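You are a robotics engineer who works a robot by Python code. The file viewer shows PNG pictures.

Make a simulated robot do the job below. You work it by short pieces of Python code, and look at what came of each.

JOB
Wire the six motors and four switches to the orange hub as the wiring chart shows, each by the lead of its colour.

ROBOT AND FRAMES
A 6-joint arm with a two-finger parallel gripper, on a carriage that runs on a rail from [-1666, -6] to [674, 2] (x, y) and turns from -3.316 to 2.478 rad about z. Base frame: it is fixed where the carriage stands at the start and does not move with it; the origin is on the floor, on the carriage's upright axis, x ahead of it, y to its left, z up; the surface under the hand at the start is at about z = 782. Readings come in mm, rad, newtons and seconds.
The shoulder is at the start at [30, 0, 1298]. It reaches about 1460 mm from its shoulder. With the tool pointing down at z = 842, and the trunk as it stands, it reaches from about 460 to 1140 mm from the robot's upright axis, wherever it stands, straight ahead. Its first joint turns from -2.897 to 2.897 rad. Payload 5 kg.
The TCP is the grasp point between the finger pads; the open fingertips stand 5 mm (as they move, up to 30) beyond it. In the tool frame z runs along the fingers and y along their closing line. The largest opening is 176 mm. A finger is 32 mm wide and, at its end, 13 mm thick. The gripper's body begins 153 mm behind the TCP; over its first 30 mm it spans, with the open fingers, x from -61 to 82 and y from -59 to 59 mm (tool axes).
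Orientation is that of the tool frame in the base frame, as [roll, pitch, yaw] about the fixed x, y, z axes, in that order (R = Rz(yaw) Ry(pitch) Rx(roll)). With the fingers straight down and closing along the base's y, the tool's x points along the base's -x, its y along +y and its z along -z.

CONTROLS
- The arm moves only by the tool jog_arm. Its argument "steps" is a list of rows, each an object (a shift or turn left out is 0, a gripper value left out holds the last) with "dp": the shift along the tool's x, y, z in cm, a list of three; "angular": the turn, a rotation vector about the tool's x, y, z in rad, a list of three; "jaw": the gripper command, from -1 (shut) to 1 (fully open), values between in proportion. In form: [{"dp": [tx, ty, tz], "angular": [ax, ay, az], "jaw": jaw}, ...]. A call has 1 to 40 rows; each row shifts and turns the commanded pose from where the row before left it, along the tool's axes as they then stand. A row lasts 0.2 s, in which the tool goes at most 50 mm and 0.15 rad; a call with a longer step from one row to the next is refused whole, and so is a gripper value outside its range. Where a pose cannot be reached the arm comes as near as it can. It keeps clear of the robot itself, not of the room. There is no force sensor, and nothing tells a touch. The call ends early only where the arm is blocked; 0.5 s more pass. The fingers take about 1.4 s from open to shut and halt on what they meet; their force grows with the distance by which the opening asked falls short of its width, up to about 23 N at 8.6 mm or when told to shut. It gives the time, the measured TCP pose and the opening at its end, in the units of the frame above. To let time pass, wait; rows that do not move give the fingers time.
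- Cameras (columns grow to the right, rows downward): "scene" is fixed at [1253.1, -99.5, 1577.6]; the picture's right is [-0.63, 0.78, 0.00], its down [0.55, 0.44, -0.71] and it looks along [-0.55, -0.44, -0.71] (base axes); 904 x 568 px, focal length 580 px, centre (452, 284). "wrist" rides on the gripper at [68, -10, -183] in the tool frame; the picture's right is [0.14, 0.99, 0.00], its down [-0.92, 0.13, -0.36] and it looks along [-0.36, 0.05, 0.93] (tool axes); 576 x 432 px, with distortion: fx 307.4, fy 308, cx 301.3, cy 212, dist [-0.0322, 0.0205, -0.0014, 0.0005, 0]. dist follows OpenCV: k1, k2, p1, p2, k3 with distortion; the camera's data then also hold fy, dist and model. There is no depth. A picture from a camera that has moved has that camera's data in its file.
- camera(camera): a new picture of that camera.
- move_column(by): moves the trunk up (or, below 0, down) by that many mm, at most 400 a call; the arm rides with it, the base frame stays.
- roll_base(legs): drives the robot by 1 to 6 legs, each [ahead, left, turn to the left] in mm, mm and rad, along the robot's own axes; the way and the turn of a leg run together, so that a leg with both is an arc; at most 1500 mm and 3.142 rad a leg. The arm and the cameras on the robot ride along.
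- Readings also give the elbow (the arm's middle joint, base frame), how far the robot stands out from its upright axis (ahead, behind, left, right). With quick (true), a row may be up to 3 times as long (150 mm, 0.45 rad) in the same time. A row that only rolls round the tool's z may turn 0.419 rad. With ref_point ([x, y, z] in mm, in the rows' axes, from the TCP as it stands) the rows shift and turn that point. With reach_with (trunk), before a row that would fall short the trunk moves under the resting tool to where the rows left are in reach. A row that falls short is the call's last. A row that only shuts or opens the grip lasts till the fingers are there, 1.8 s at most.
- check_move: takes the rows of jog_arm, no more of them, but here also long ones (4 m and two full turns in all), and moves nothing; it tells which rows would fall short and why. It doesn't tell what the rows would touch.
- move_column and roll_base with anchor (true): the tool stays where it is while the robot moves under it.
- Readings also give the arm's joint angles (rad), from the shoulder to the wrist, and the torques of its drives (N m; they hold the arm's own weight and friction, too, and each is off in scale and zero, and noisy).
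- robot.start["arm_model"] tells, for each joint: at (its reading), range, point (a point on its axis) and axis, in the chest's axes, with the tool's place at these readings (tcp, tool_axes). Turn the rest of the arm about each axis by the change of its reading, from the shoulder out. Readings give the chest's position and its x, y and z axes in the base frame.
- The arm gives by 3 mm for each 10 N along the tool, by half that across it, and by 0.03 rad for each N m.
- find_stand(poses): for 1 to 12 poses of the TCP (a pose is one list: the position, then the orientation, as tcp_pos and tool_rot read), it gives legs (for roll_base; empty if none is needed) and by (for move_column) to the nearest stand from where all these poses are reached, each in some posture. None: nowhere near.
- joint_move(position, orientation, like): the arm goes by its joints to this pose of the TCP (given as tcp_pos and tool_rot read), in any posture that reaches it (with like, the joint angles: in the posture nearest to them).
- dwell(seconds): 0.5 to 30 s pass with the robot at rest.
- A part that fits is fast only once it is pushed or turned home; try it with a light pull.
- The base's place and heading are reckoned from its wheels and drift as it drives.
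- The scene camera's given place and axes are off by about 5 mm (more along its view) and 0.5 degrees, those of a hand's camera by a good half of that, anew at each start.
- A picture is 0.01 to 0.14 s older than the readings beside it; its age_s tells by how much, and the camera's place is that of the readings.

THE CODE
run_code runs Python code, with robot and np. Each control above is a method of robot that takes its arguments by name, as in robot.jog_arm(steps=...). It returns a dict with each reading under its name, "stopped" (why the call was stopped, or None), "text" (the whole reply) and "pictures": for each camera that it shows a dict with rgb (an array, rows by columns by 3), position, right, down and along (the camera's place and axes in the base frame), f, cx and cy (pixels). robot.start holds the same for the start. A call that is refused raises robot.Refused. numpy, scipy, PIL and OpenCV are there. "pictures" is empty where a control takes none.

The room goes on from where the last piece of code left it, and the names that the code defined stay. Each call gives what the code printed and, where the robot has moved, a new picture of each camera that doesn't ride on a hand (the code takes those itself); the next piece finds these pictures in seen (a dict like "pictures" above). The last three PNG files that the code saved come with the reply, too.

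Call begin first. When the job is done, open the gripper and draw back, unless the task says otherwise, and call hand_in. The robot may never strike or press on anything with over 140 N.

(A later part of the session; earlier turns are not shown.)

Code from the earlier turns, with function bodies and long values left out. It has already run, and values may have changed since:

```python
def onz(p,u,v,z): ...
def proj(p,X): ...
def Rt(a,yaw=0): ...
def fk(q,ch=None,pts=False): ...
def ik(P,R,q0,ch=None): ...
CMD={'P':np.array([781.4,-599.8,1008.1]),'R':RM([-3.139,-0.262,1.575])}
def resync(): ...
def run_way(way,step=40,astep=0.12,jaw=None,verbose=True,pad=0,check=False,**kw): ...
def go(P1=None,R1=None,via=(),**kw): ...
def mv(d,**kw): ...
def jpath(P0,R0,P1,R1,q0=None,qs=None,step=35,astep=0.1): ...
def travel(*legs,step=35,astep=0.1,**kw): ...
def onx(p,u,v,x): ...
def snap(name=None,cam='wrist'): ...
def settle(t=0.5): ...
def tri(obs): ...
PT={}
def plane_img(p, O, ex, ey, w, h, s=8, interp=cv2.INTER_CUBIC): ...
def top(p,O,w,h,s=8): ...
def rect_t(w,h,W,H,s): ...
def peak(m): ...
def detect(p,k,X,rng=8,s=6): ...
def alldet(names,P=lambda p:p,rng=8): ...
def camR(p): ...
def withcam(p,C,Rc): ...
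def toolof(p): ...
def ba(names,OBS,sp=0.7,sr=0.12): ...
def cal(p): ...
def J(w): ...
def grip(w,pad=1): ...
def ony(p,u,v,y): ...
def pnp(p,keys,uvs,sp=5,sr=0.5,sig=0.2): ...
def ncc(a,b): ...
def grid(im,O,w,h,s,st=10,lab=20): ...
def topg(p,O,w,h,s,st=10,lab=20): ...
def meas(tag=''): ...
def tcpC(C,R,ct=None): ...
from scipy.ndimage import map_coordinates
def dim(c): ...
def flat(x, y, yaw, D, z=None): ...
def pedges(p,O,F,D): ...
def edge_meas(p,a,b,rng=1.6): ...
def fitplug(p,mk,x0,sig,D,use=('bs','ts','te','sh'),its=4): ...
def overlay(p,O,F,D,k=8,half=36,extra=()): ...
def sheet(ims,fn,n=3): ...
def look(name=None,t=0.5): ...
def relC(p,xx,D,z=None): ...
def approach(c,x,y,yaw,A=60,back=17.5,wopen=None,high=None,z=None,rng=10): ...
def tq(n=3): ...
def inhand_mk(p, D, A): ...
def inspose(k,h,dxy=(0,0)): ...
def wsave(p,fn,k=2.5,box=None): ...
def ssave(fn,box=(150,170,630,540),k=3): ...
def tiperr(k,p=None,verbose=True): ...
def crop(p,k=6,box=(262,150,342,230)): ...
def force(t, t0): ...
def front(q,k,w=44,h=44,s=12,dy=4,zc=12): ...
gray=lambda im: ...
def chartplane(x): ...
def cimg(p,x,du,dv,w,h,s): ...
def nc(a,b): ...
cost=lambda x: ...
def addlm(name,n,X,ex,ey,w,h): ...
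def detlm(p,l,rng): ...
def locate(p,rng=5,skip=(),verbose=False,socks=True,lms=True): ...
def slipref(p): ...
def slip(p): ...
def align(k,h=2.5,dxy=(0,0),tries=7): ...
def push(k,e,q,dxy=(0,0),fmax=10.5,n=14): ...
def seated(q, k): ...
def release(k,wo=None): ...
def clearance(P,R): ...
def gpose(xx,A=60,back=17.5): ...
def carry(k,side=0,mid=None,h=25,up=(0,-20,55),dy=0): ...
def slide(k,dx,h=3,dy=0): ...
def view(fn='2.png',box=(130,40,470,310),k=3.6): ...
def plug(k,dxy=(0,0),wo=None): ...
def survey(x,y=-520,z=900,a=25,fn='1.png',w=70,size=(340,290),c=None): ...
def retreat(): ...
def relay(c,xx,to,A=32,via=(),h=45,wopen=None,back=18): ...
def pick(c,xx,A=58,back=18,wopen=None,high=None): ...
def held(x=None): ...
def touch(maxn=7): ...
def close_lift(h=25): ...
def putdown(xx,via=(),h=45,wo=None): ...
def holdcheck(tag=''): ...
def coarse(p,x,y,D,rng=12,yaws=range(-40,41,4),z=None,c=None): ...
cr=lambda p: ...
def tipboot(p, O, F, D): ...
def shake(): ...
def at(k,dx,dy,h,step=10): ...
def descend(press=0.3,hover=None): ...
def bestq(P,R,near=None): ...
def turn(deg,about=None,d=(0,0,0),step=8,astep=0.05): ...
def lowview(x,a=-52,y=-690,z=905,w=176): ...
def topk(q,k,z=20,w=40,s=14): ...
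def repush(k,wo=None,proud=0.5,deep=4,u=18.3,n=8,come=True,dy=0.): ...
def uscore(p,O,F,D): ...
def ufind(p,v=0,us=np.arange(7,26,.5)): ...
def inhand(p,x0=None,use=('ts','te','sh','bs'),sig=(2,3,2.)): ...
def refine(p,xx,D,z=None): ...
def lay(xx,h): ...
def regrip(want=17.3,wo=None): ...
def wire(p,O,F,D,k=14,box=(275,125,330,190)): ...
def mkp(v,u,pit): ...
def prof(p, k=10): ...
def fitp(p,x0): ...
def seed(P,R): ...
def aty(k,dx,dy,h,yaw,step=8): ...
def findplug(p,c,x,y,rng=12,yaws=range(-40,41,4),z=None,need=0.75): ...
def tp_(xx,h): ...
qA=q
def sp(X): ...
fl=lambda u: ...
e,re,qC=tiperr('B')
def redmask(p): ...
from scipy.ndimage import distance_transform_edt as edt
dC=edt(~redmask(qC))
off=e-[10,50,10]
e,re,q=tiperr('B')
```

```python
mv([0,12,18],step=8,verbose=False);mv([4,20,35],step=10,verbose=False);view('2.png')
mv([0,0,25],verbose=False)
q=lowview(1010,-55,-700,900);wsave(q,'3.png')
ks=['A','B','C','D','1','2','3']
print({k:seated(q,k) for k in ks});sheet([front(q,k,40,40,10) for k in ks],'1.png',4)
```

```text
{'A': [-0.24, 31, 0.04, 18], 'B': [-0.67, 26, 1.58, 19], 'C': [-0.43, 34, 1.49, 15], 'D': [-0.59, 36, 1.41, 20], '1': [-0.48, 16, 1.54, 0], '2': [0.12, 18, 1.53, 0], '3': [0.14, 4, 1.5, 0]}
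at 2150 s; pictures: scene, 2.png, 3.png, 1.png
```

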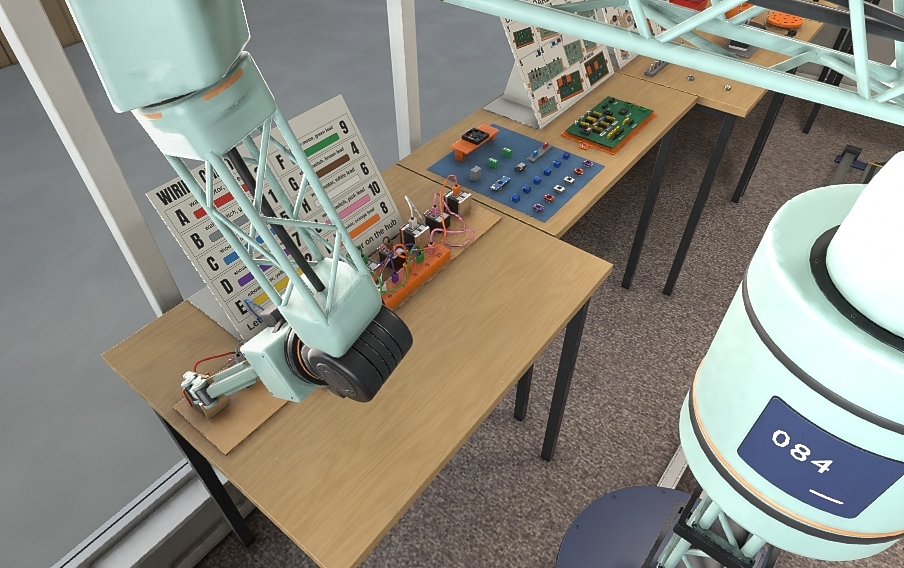

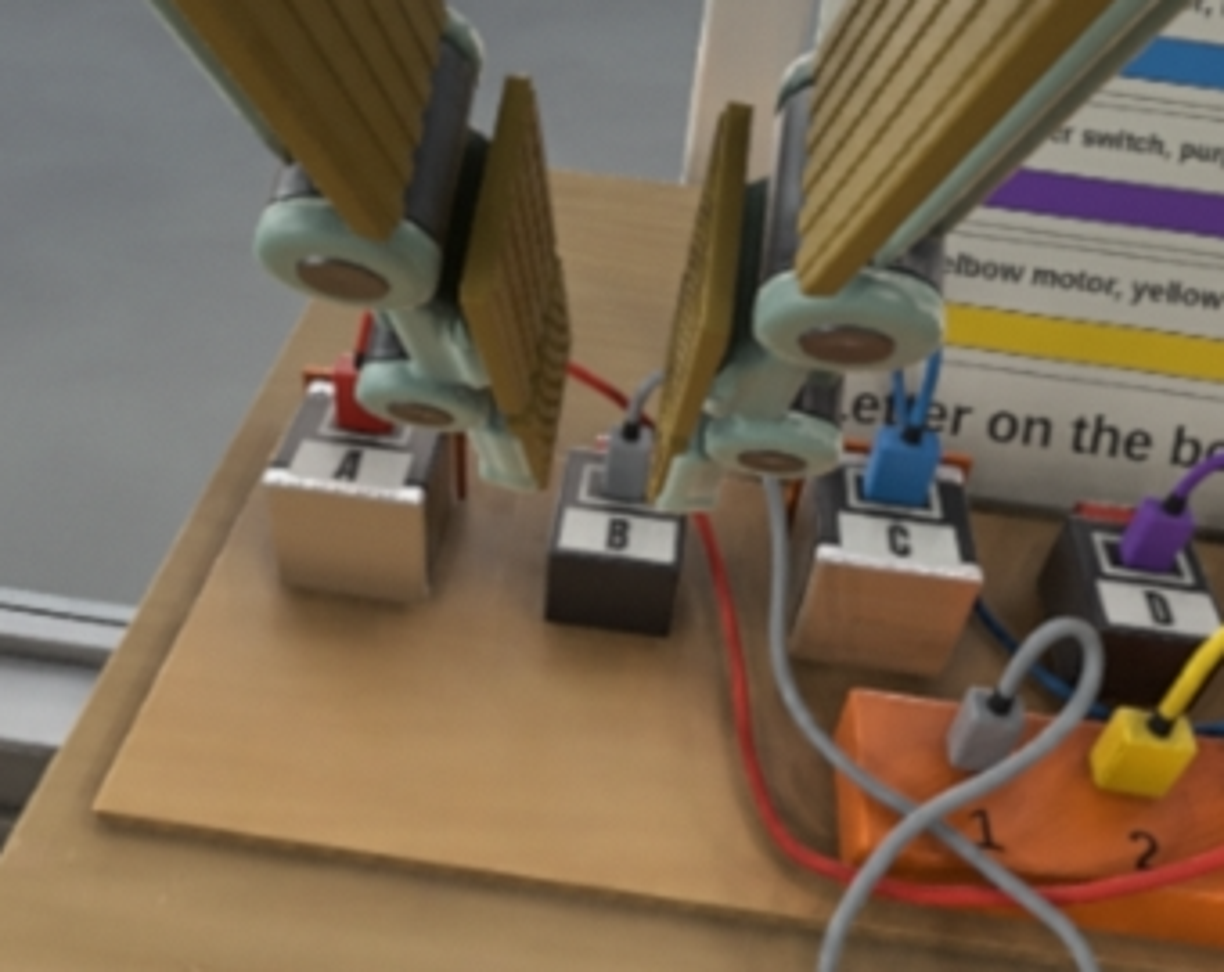

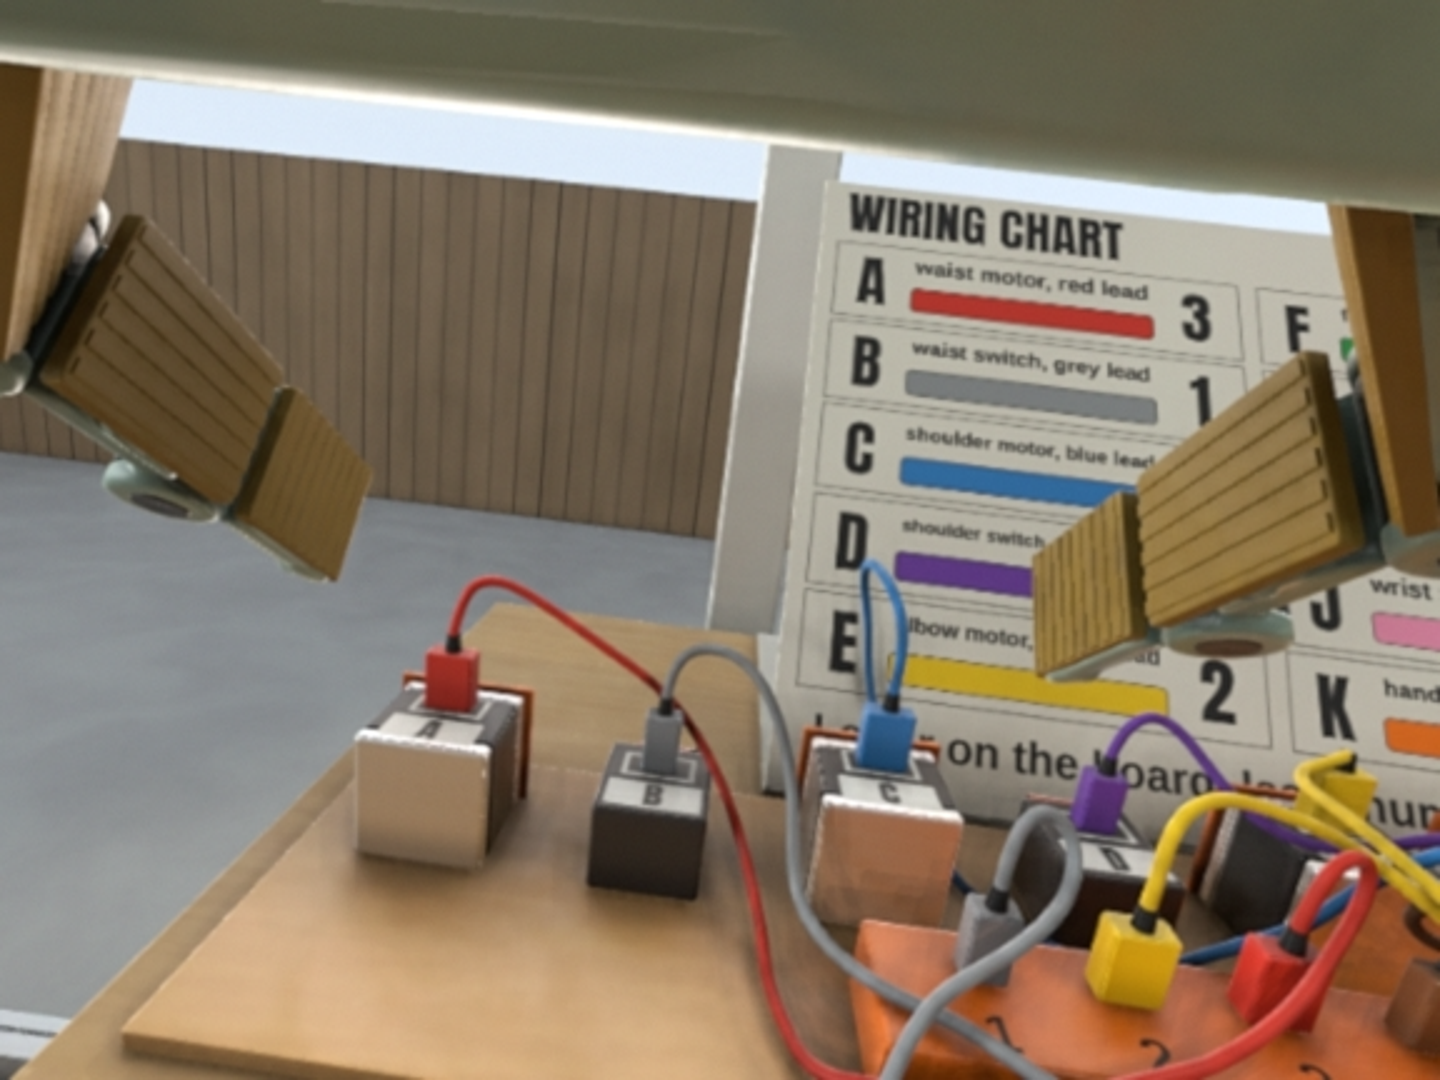

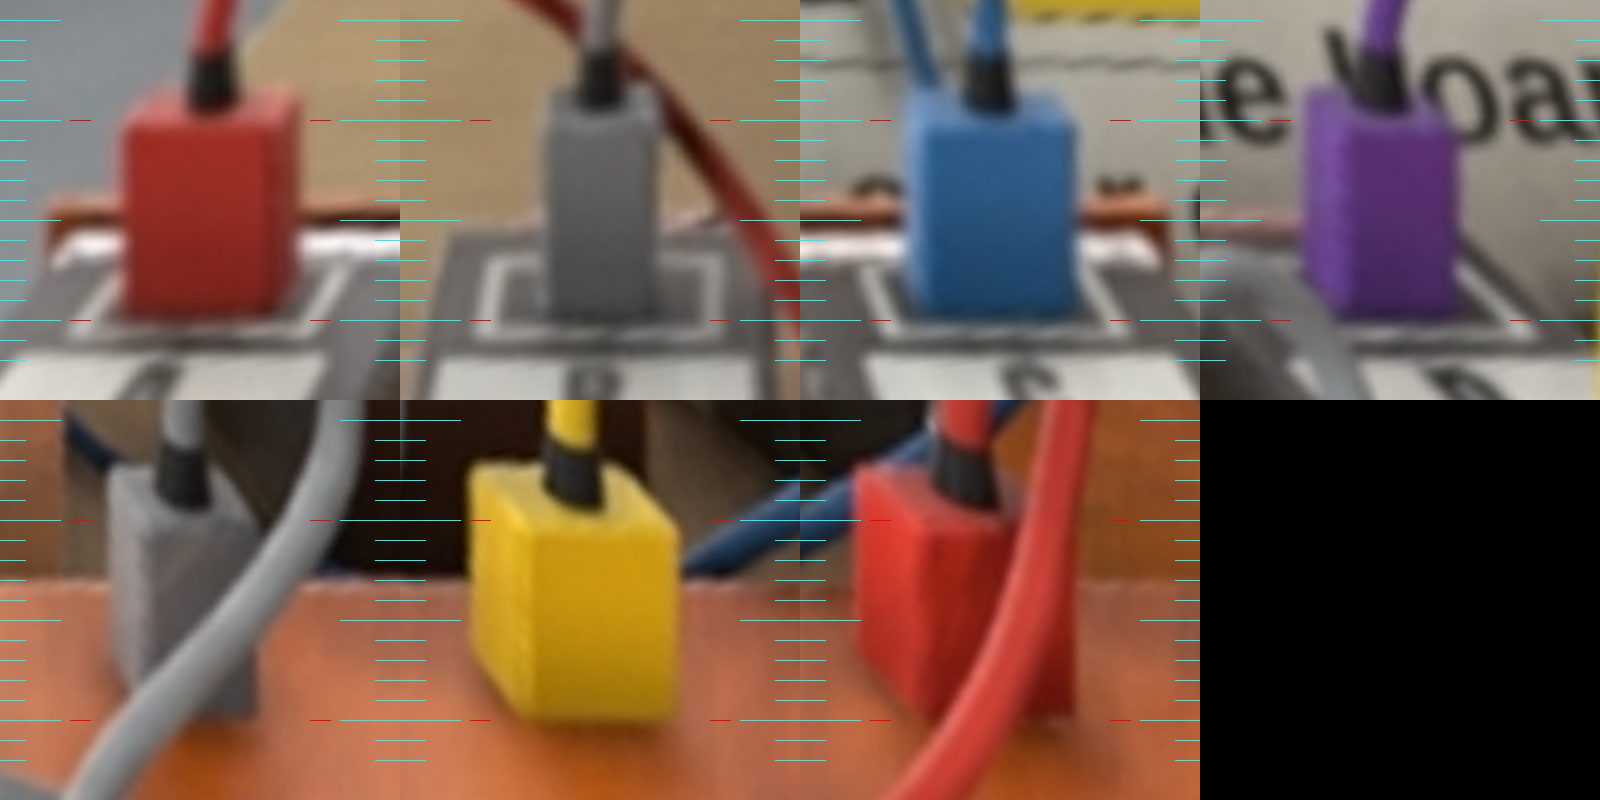

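```python
mv([0,10,45],verbose=False)
q=lowview(830,-42,-690,930);wsave(q,'2.png')
ks=['D','E','F','2','3','4','5','6']
ims=[front(q,k,40,40,10) for k in ks];print({k:seated(q,k) for k in ks})
q=lowview(690,-38,-695,925);wsave(q,'3.png')
ks=['F','G','H','5','6','7','8','9']
ims+=[front(q,k,40,40,10) for k in ks];print({k:seated(q,k) for k in ks});sheet(ims,'1.png',4)
```

```text
{'D': [-0.1, 54, 2.2, 14], 'E': [0.24, 26, 2.14, 15], 'F': [-1.03, 31, 1.85, 11], '2': [-0.13, 20, 2.4, 0], '3': [-0.02, 7, 2.38, 0], '4': [0.08, 8, 0.67, 5], '5': [0.02, 22, -0.56, 8], '6': [0.29, 23, -0.28, 15]}
{'F': [-1.1, 27, 2.15, 7], 'G': [-1.35, 23, -0.26, 8], 'H': [0.44, 26, 2.0, 20], '5': [-0.2, 20, 2.61, 0], '6': [0.22, 31, 1.06, 17], '7': [-0.12, 18, 2.56, 0], '8': [0.15, 12, 2.54, 0], '9': [-0.09, 24, 2.29, 8]}
at 2156 s; pictures: scene, 2.png, 3.png, 1.png
```

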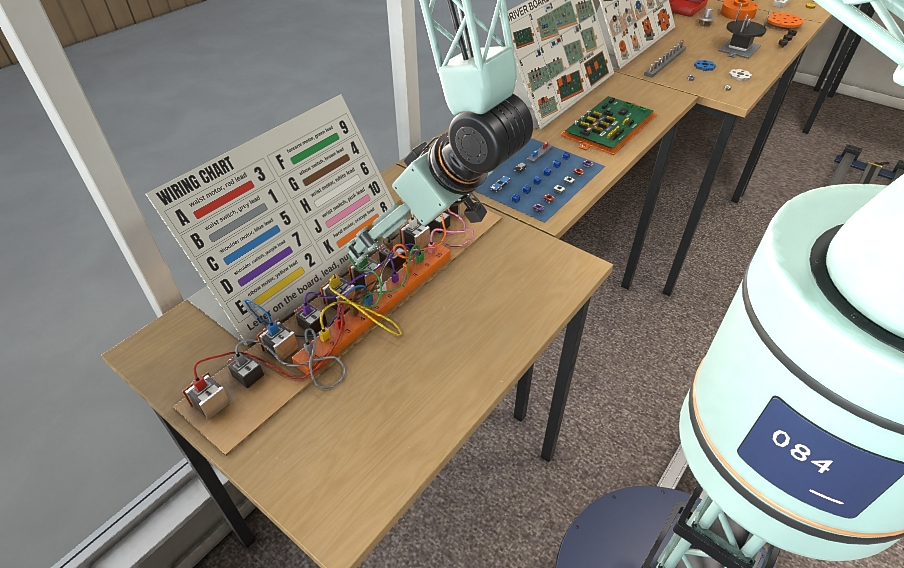

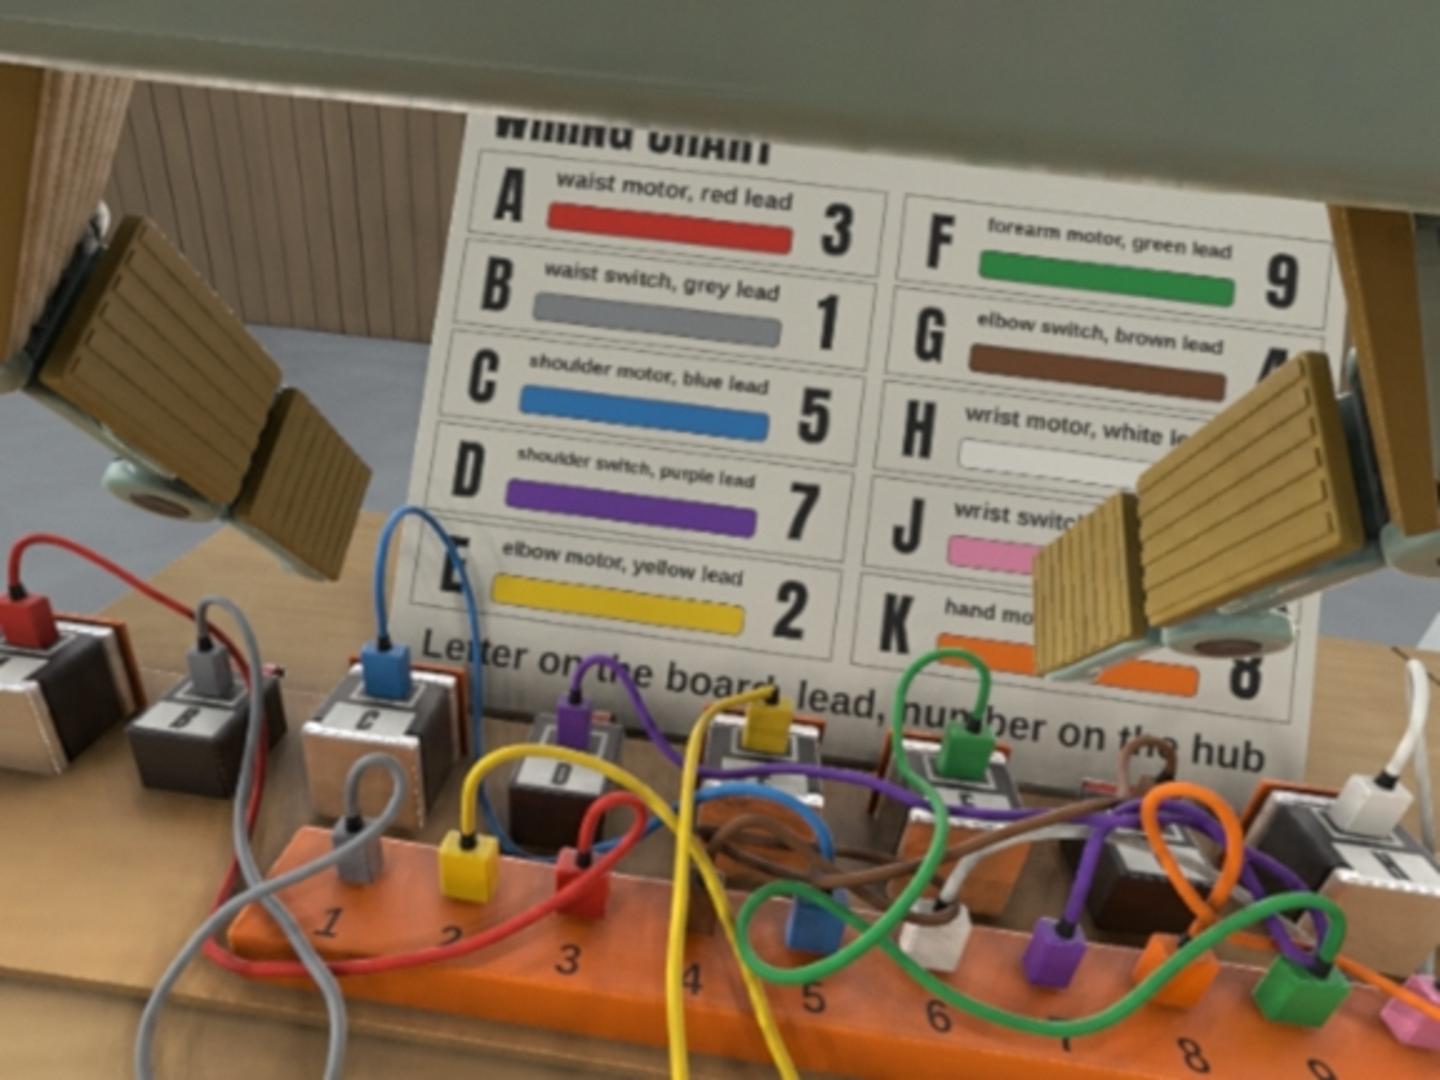

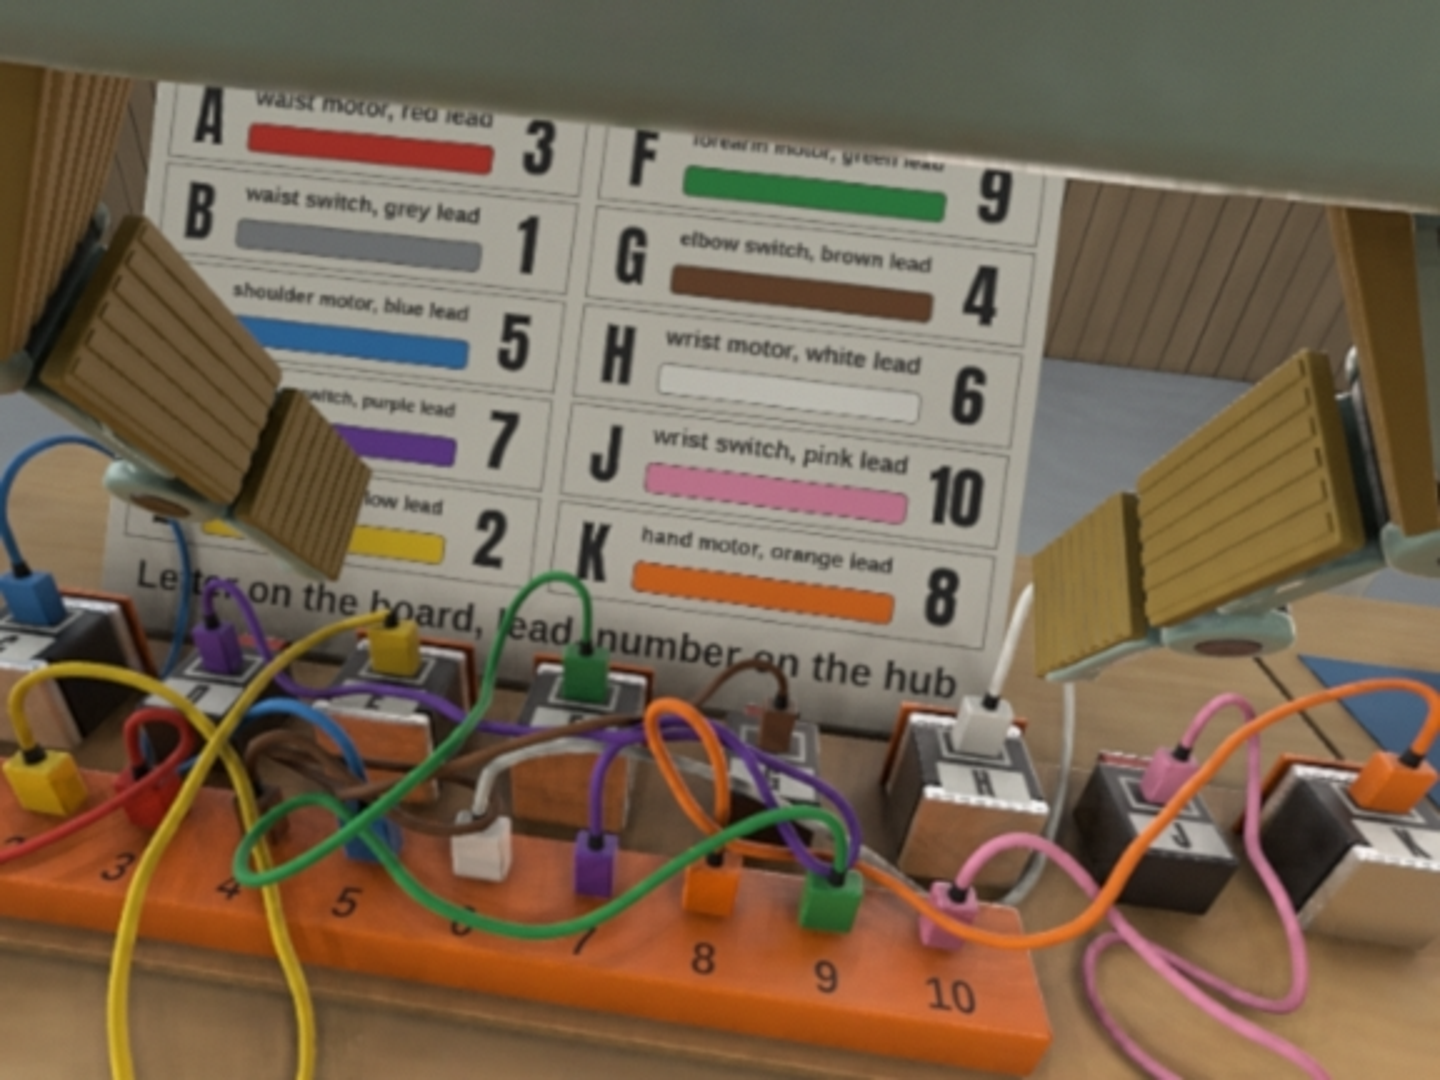

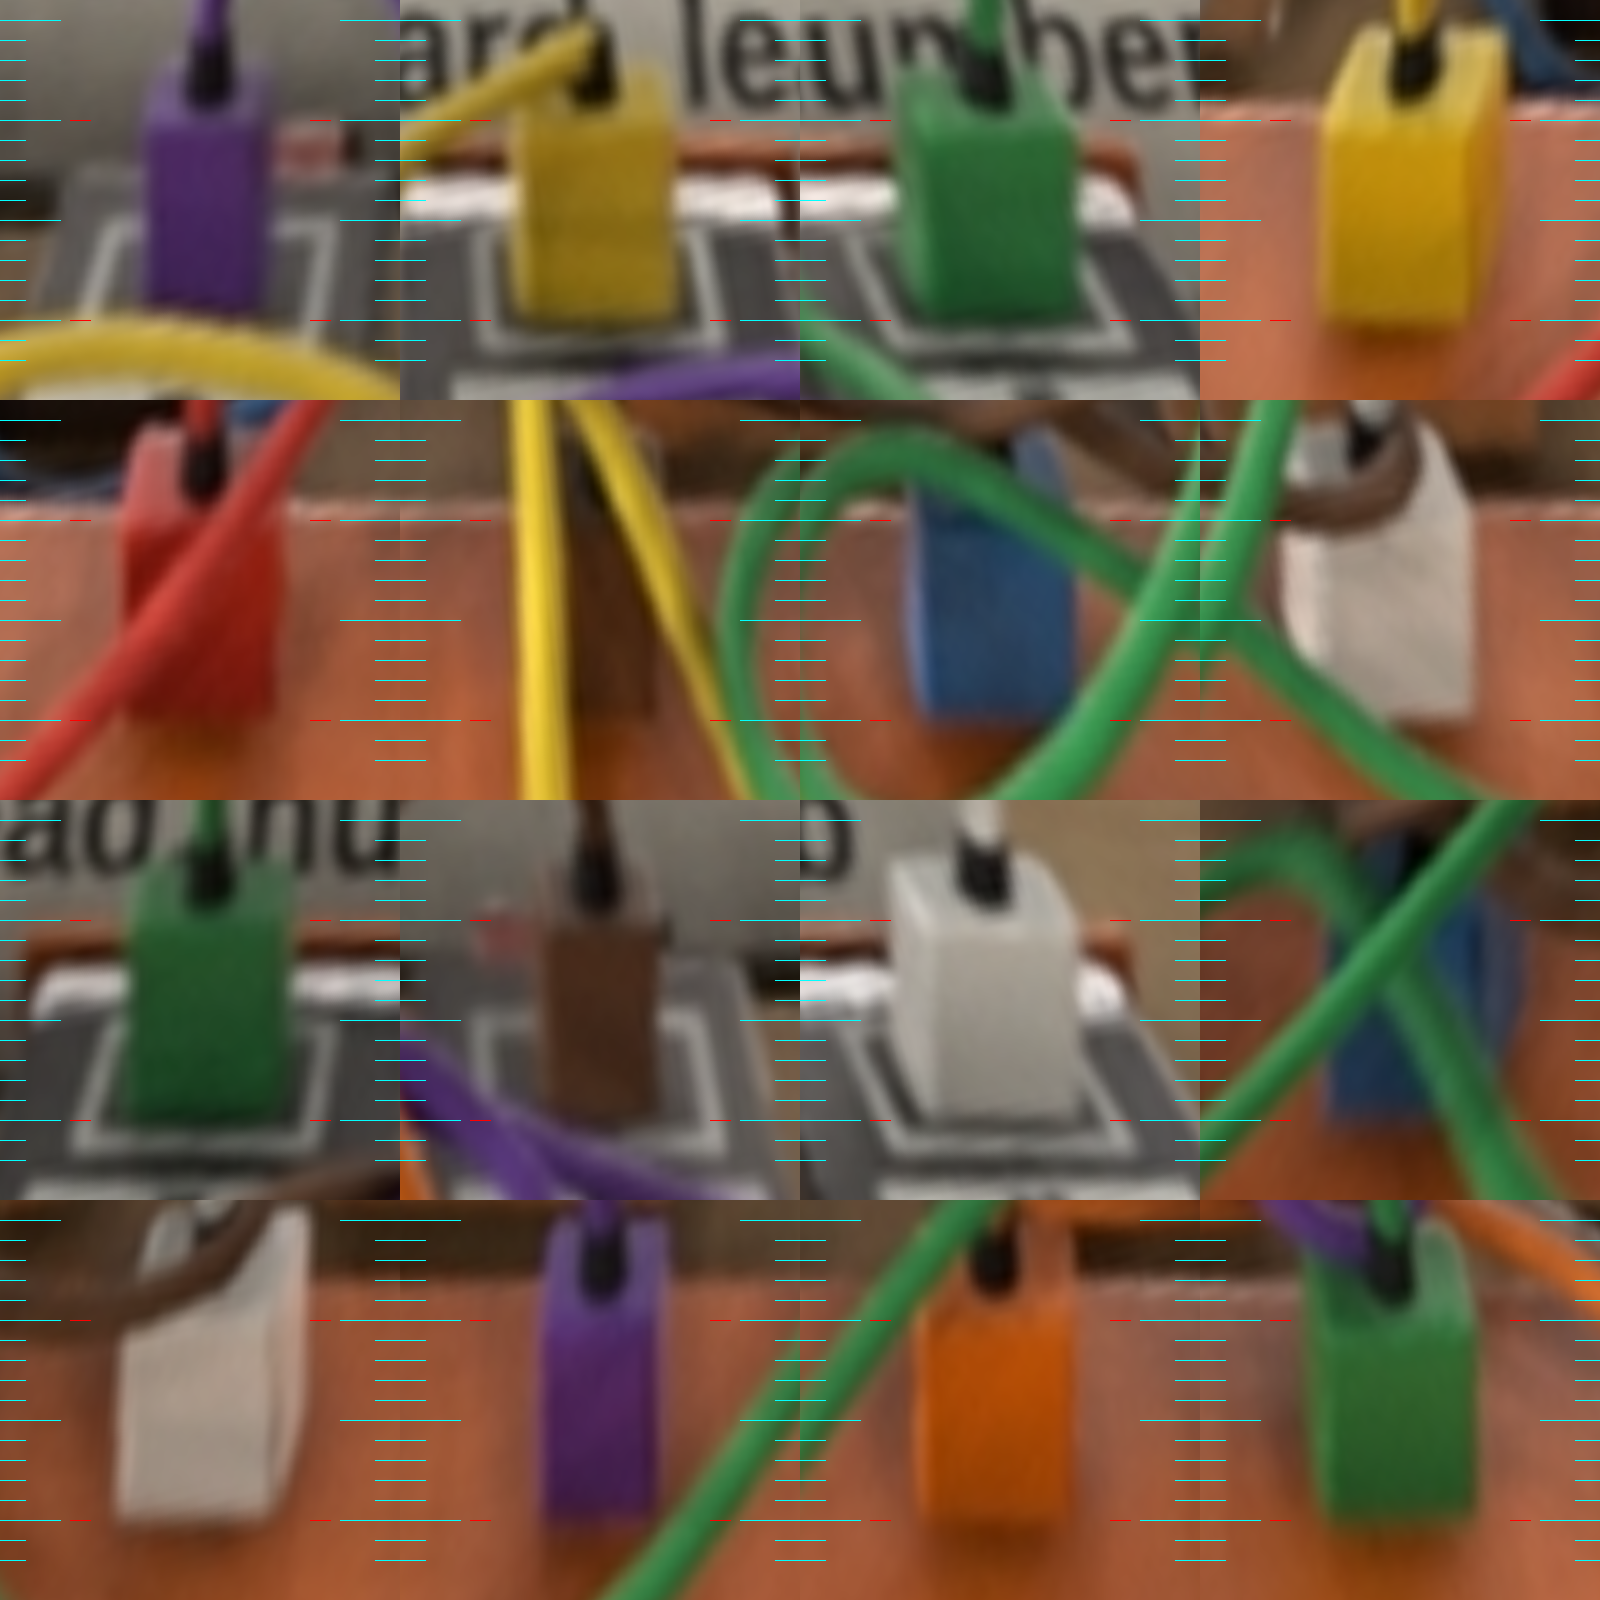

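```python
mv([0,0,30],verbose=False)
travel(([490,-700,955],Rt(-42)),step=25,verbose=False)
q=lowview(490,-48,-705,908);wsave(q,'2.png')
ks=['G','H','J','K','7','8','9','10']
print({k:seated(q,k) for k in ks});sheet([front(q,k,40,40,10) for k in ks],'1.png',4)
```

```text
Traceback (most recent call last):
  File "code175", line 5, in <module>
    print({k:seated(q,k) for k in ks});sheet([front(q,k,40,40,10) for k in ks],'1.png',4)
             ~~~~~~^^^^^
  File "code37", line 44, in seated
    m,n,g=edge_meas(q,a,b,2.2);c=proj(q,(a+b)/2)[0];up=proj(q,(a+b)/2+[0,0,1])[0]-c
          ~~~~~~~~~^^^^^^^^^^^
  File "code20", line 27, in edge_meas
    pr=np.stack([map_coordinates(im[...,c],[G[...,1]-y0,G[...,0]-x0],order=3,mode='nearest').mean(0) for c in range(3)],1)
                 ~~~~~~~~~~~~~~~^^^^^^^^^^^^^^^^^^^^^^^^^^^^^^^^^^^^^^^^^^^^^^^^^^^^^^^^^^^^
ValueError: can't extend empty axis 1 using modes other than 'constant' or 'empty'
at 2162 s; pictures: scene, 2.png
```

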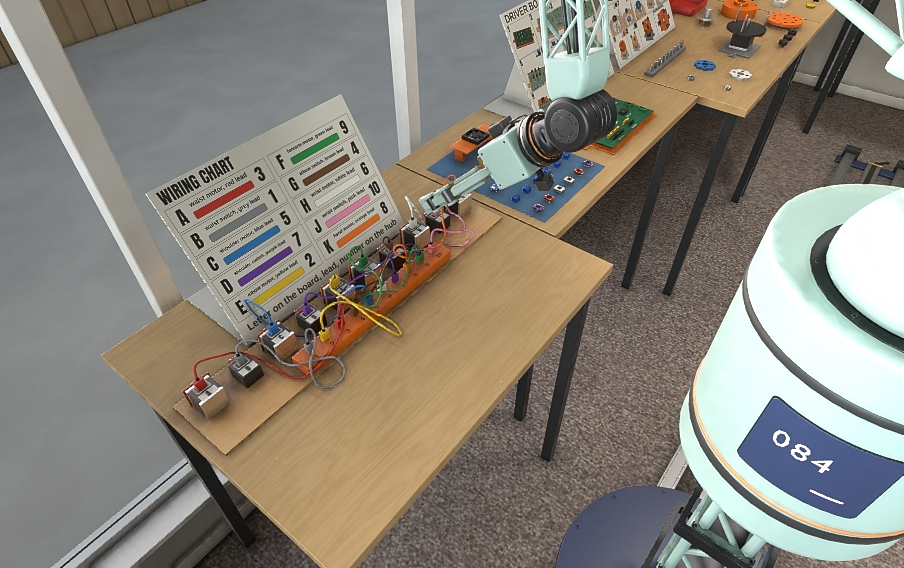

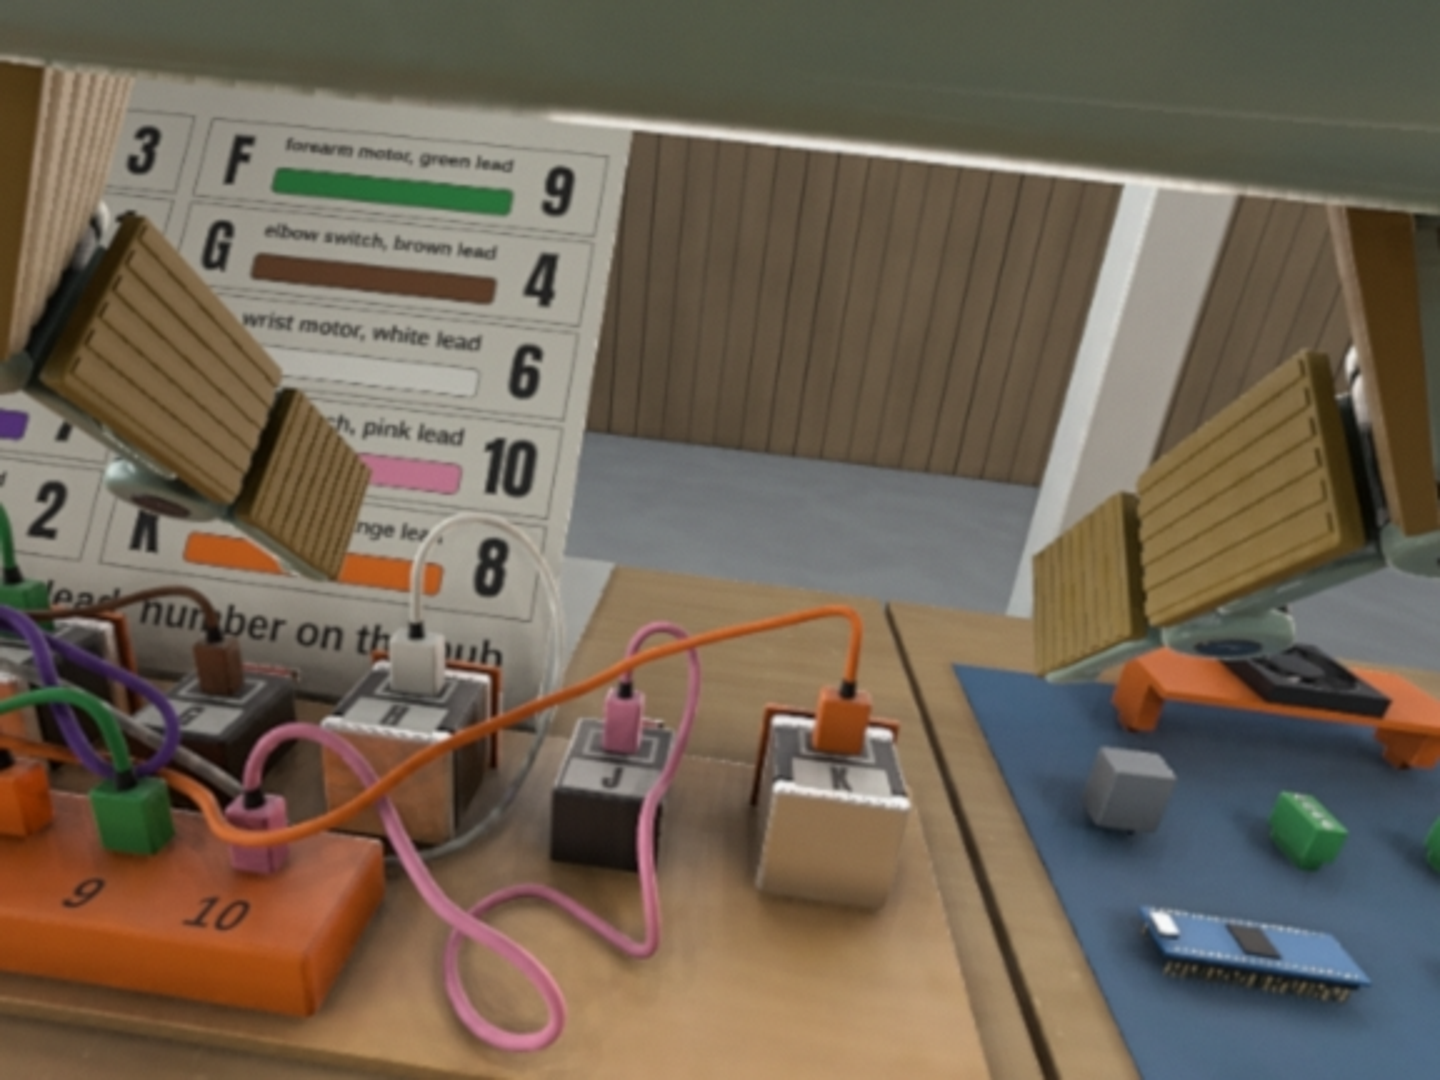

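```python
ks=['G','H','J','K','9','10']
print({k:seated(q,k) for k in ks});sheet([front(q,k,40,40,12) for k in ks],'1.png',3)
```

```text
{'G': [-0.75, 23, -0.17, 6], 'H': [0.34, 16, 1.66, 18], 'J': [0.62, 17, 2.12, 0], 'K': [-0.86, 22, -0.1, 14], '9': [-0.17, 17, 0.5, 9], '10': [-0.11, 13, 1.88, 0]}
at 2162 s; pictures: 1.png
```

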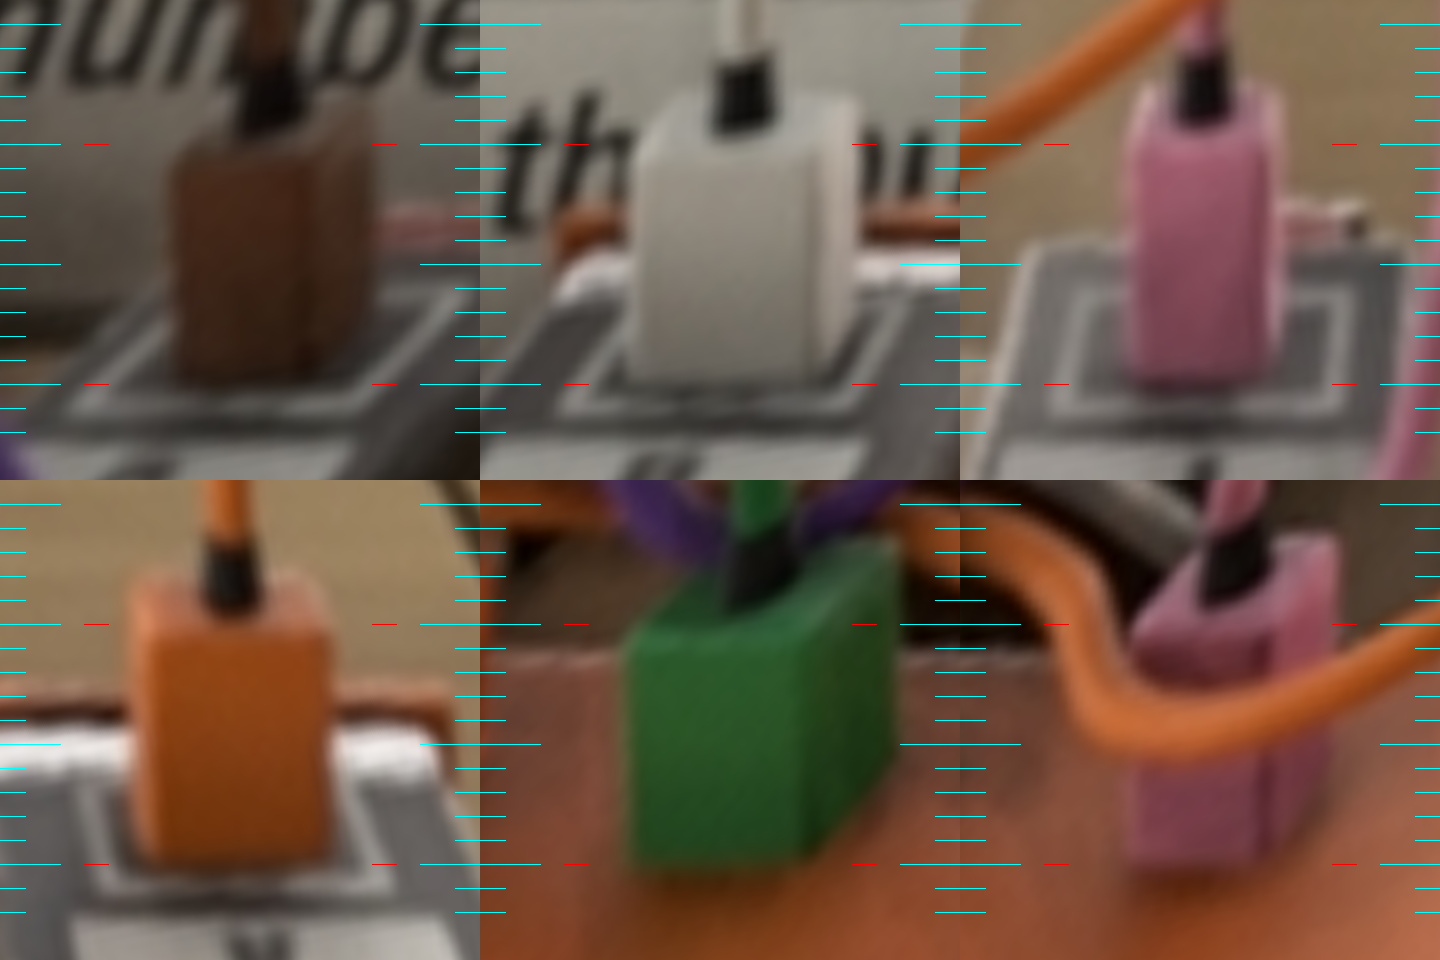

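```python
qL=q
mv([0,0,35],verbose=False)
ims=[front(qL,k,40,48,10) for k in 'HJK'];Q=[qL]
for (a,y,z) in((-25,-725,935),(-8,-760,940)):
    P=np.array([505,y,z]);cl=clearance(P,Rt(a));print(cl)
    if min(cl.values())<25: continue
    travel((P,Rt(a)),jaw=J(176),step=20,verbose=False);q=locate((settle(),snap())[1]);Q.append(q)
    ims+=[front(q,k,40,48,10) for k in 'HJK']
for q in Q:
    print(q['n'],[(k,round(float((q['position'][2]-PT[k][2]-20)/(q['position'][1]-PT[k][1]-4)),2),seated(q,k)) for k in 'HJK'])
sheet(ims,'1.png',3)
```

```text
{'hub': 139, 'dev': 118, 'plug': 102, 'chart': 139}
{'hub': 156, 'dev': 128, 'plug': 104, 'chart': 103}
13 [('H', 0.6, [0.34, 16, 1.66, 18]), ('J', 0.66, [0.62, 17, 2.12, 0]), ('K', 0.6, [-0.86, 22, -0.1, 14])]
17 [('H', 1.46, [-0.12, 34, 2.71, 19]), ('J', 1.54, [-2.68, 33, -2.76, 7]), ('K', 1.45, [-2.51, 40, 2.33, 18])]
14 [('H', 3.69, [-0.85, 36, 7.11, 0]), ('J', 3.85, [-6.85, 15, 7.56, 0]), ('K', 3.66, [-6.53, 40, 5.3, 15])]
at 2167 s; pictures: scene, 1.png
```

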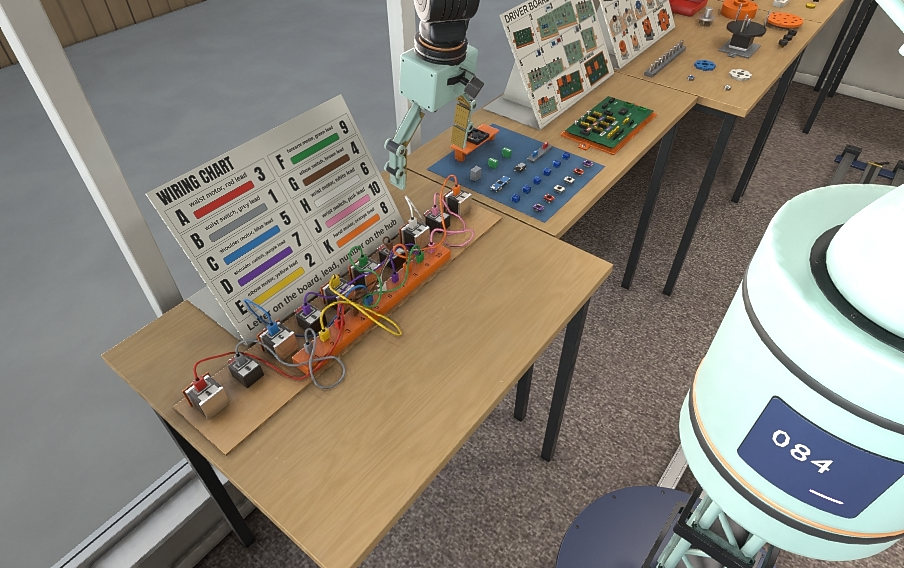

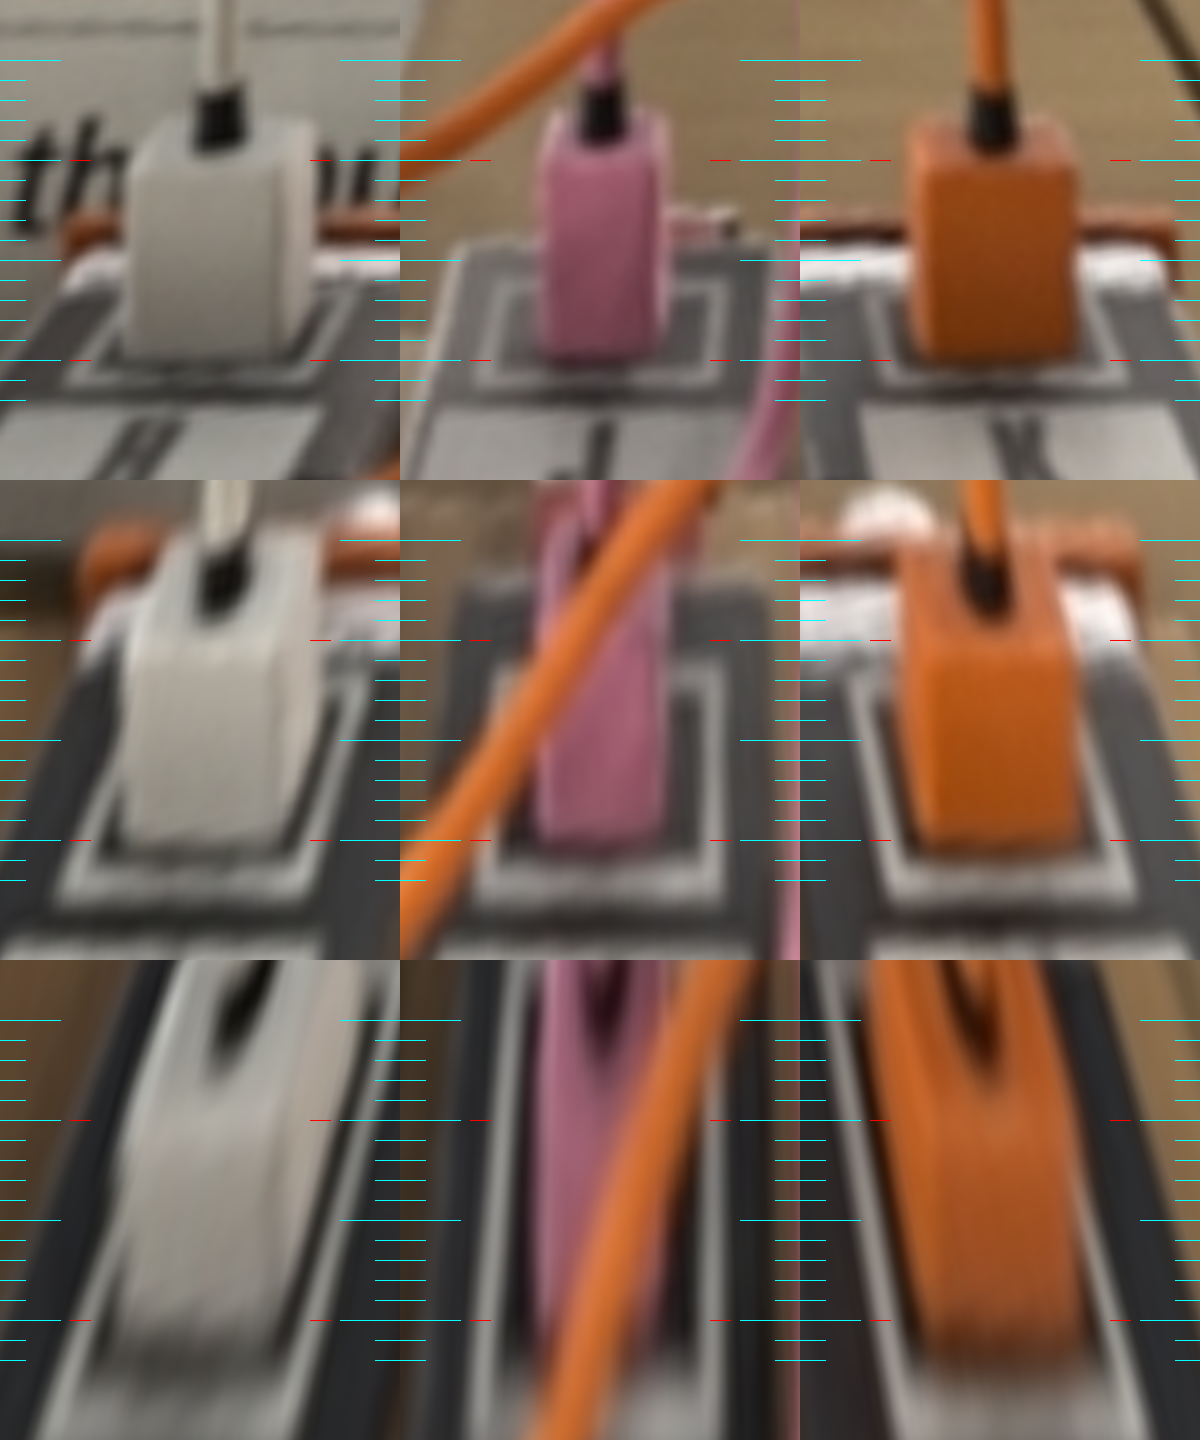

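```python
k='J';R=Rt(-30);Ct=PT[k]+[0,-8,18.8];PJ=tcpC(Ct,R);print(PJ,clearance(PJ+[0,45,8],R))
travel((PJ+[0,55,85],R),jaw=J(20),step=22,astep=0.08,verbose=False);grip(20,2)
go(PJ+[0,52,30],R,step=12,verbose=False)
q=locate((settle(),snap())[1]);off=q['TP']-CMD['P'];print(off);view('1.png')
go(PJ+[0,45,7]-off,R,step=8,verbose=False)
go(PJ+[0,30,5]-off,R,step=5,verbose=False);view('2.png')
```

```text
[ 509.87 -728.83  850.41] {'hub': 62, 'dev': 64, 'plug': 53, 'chart': 139}
[ 0.34 -1.89 -4.17]
at 2175 s; pictures: scene, 1.png, 2.png
```

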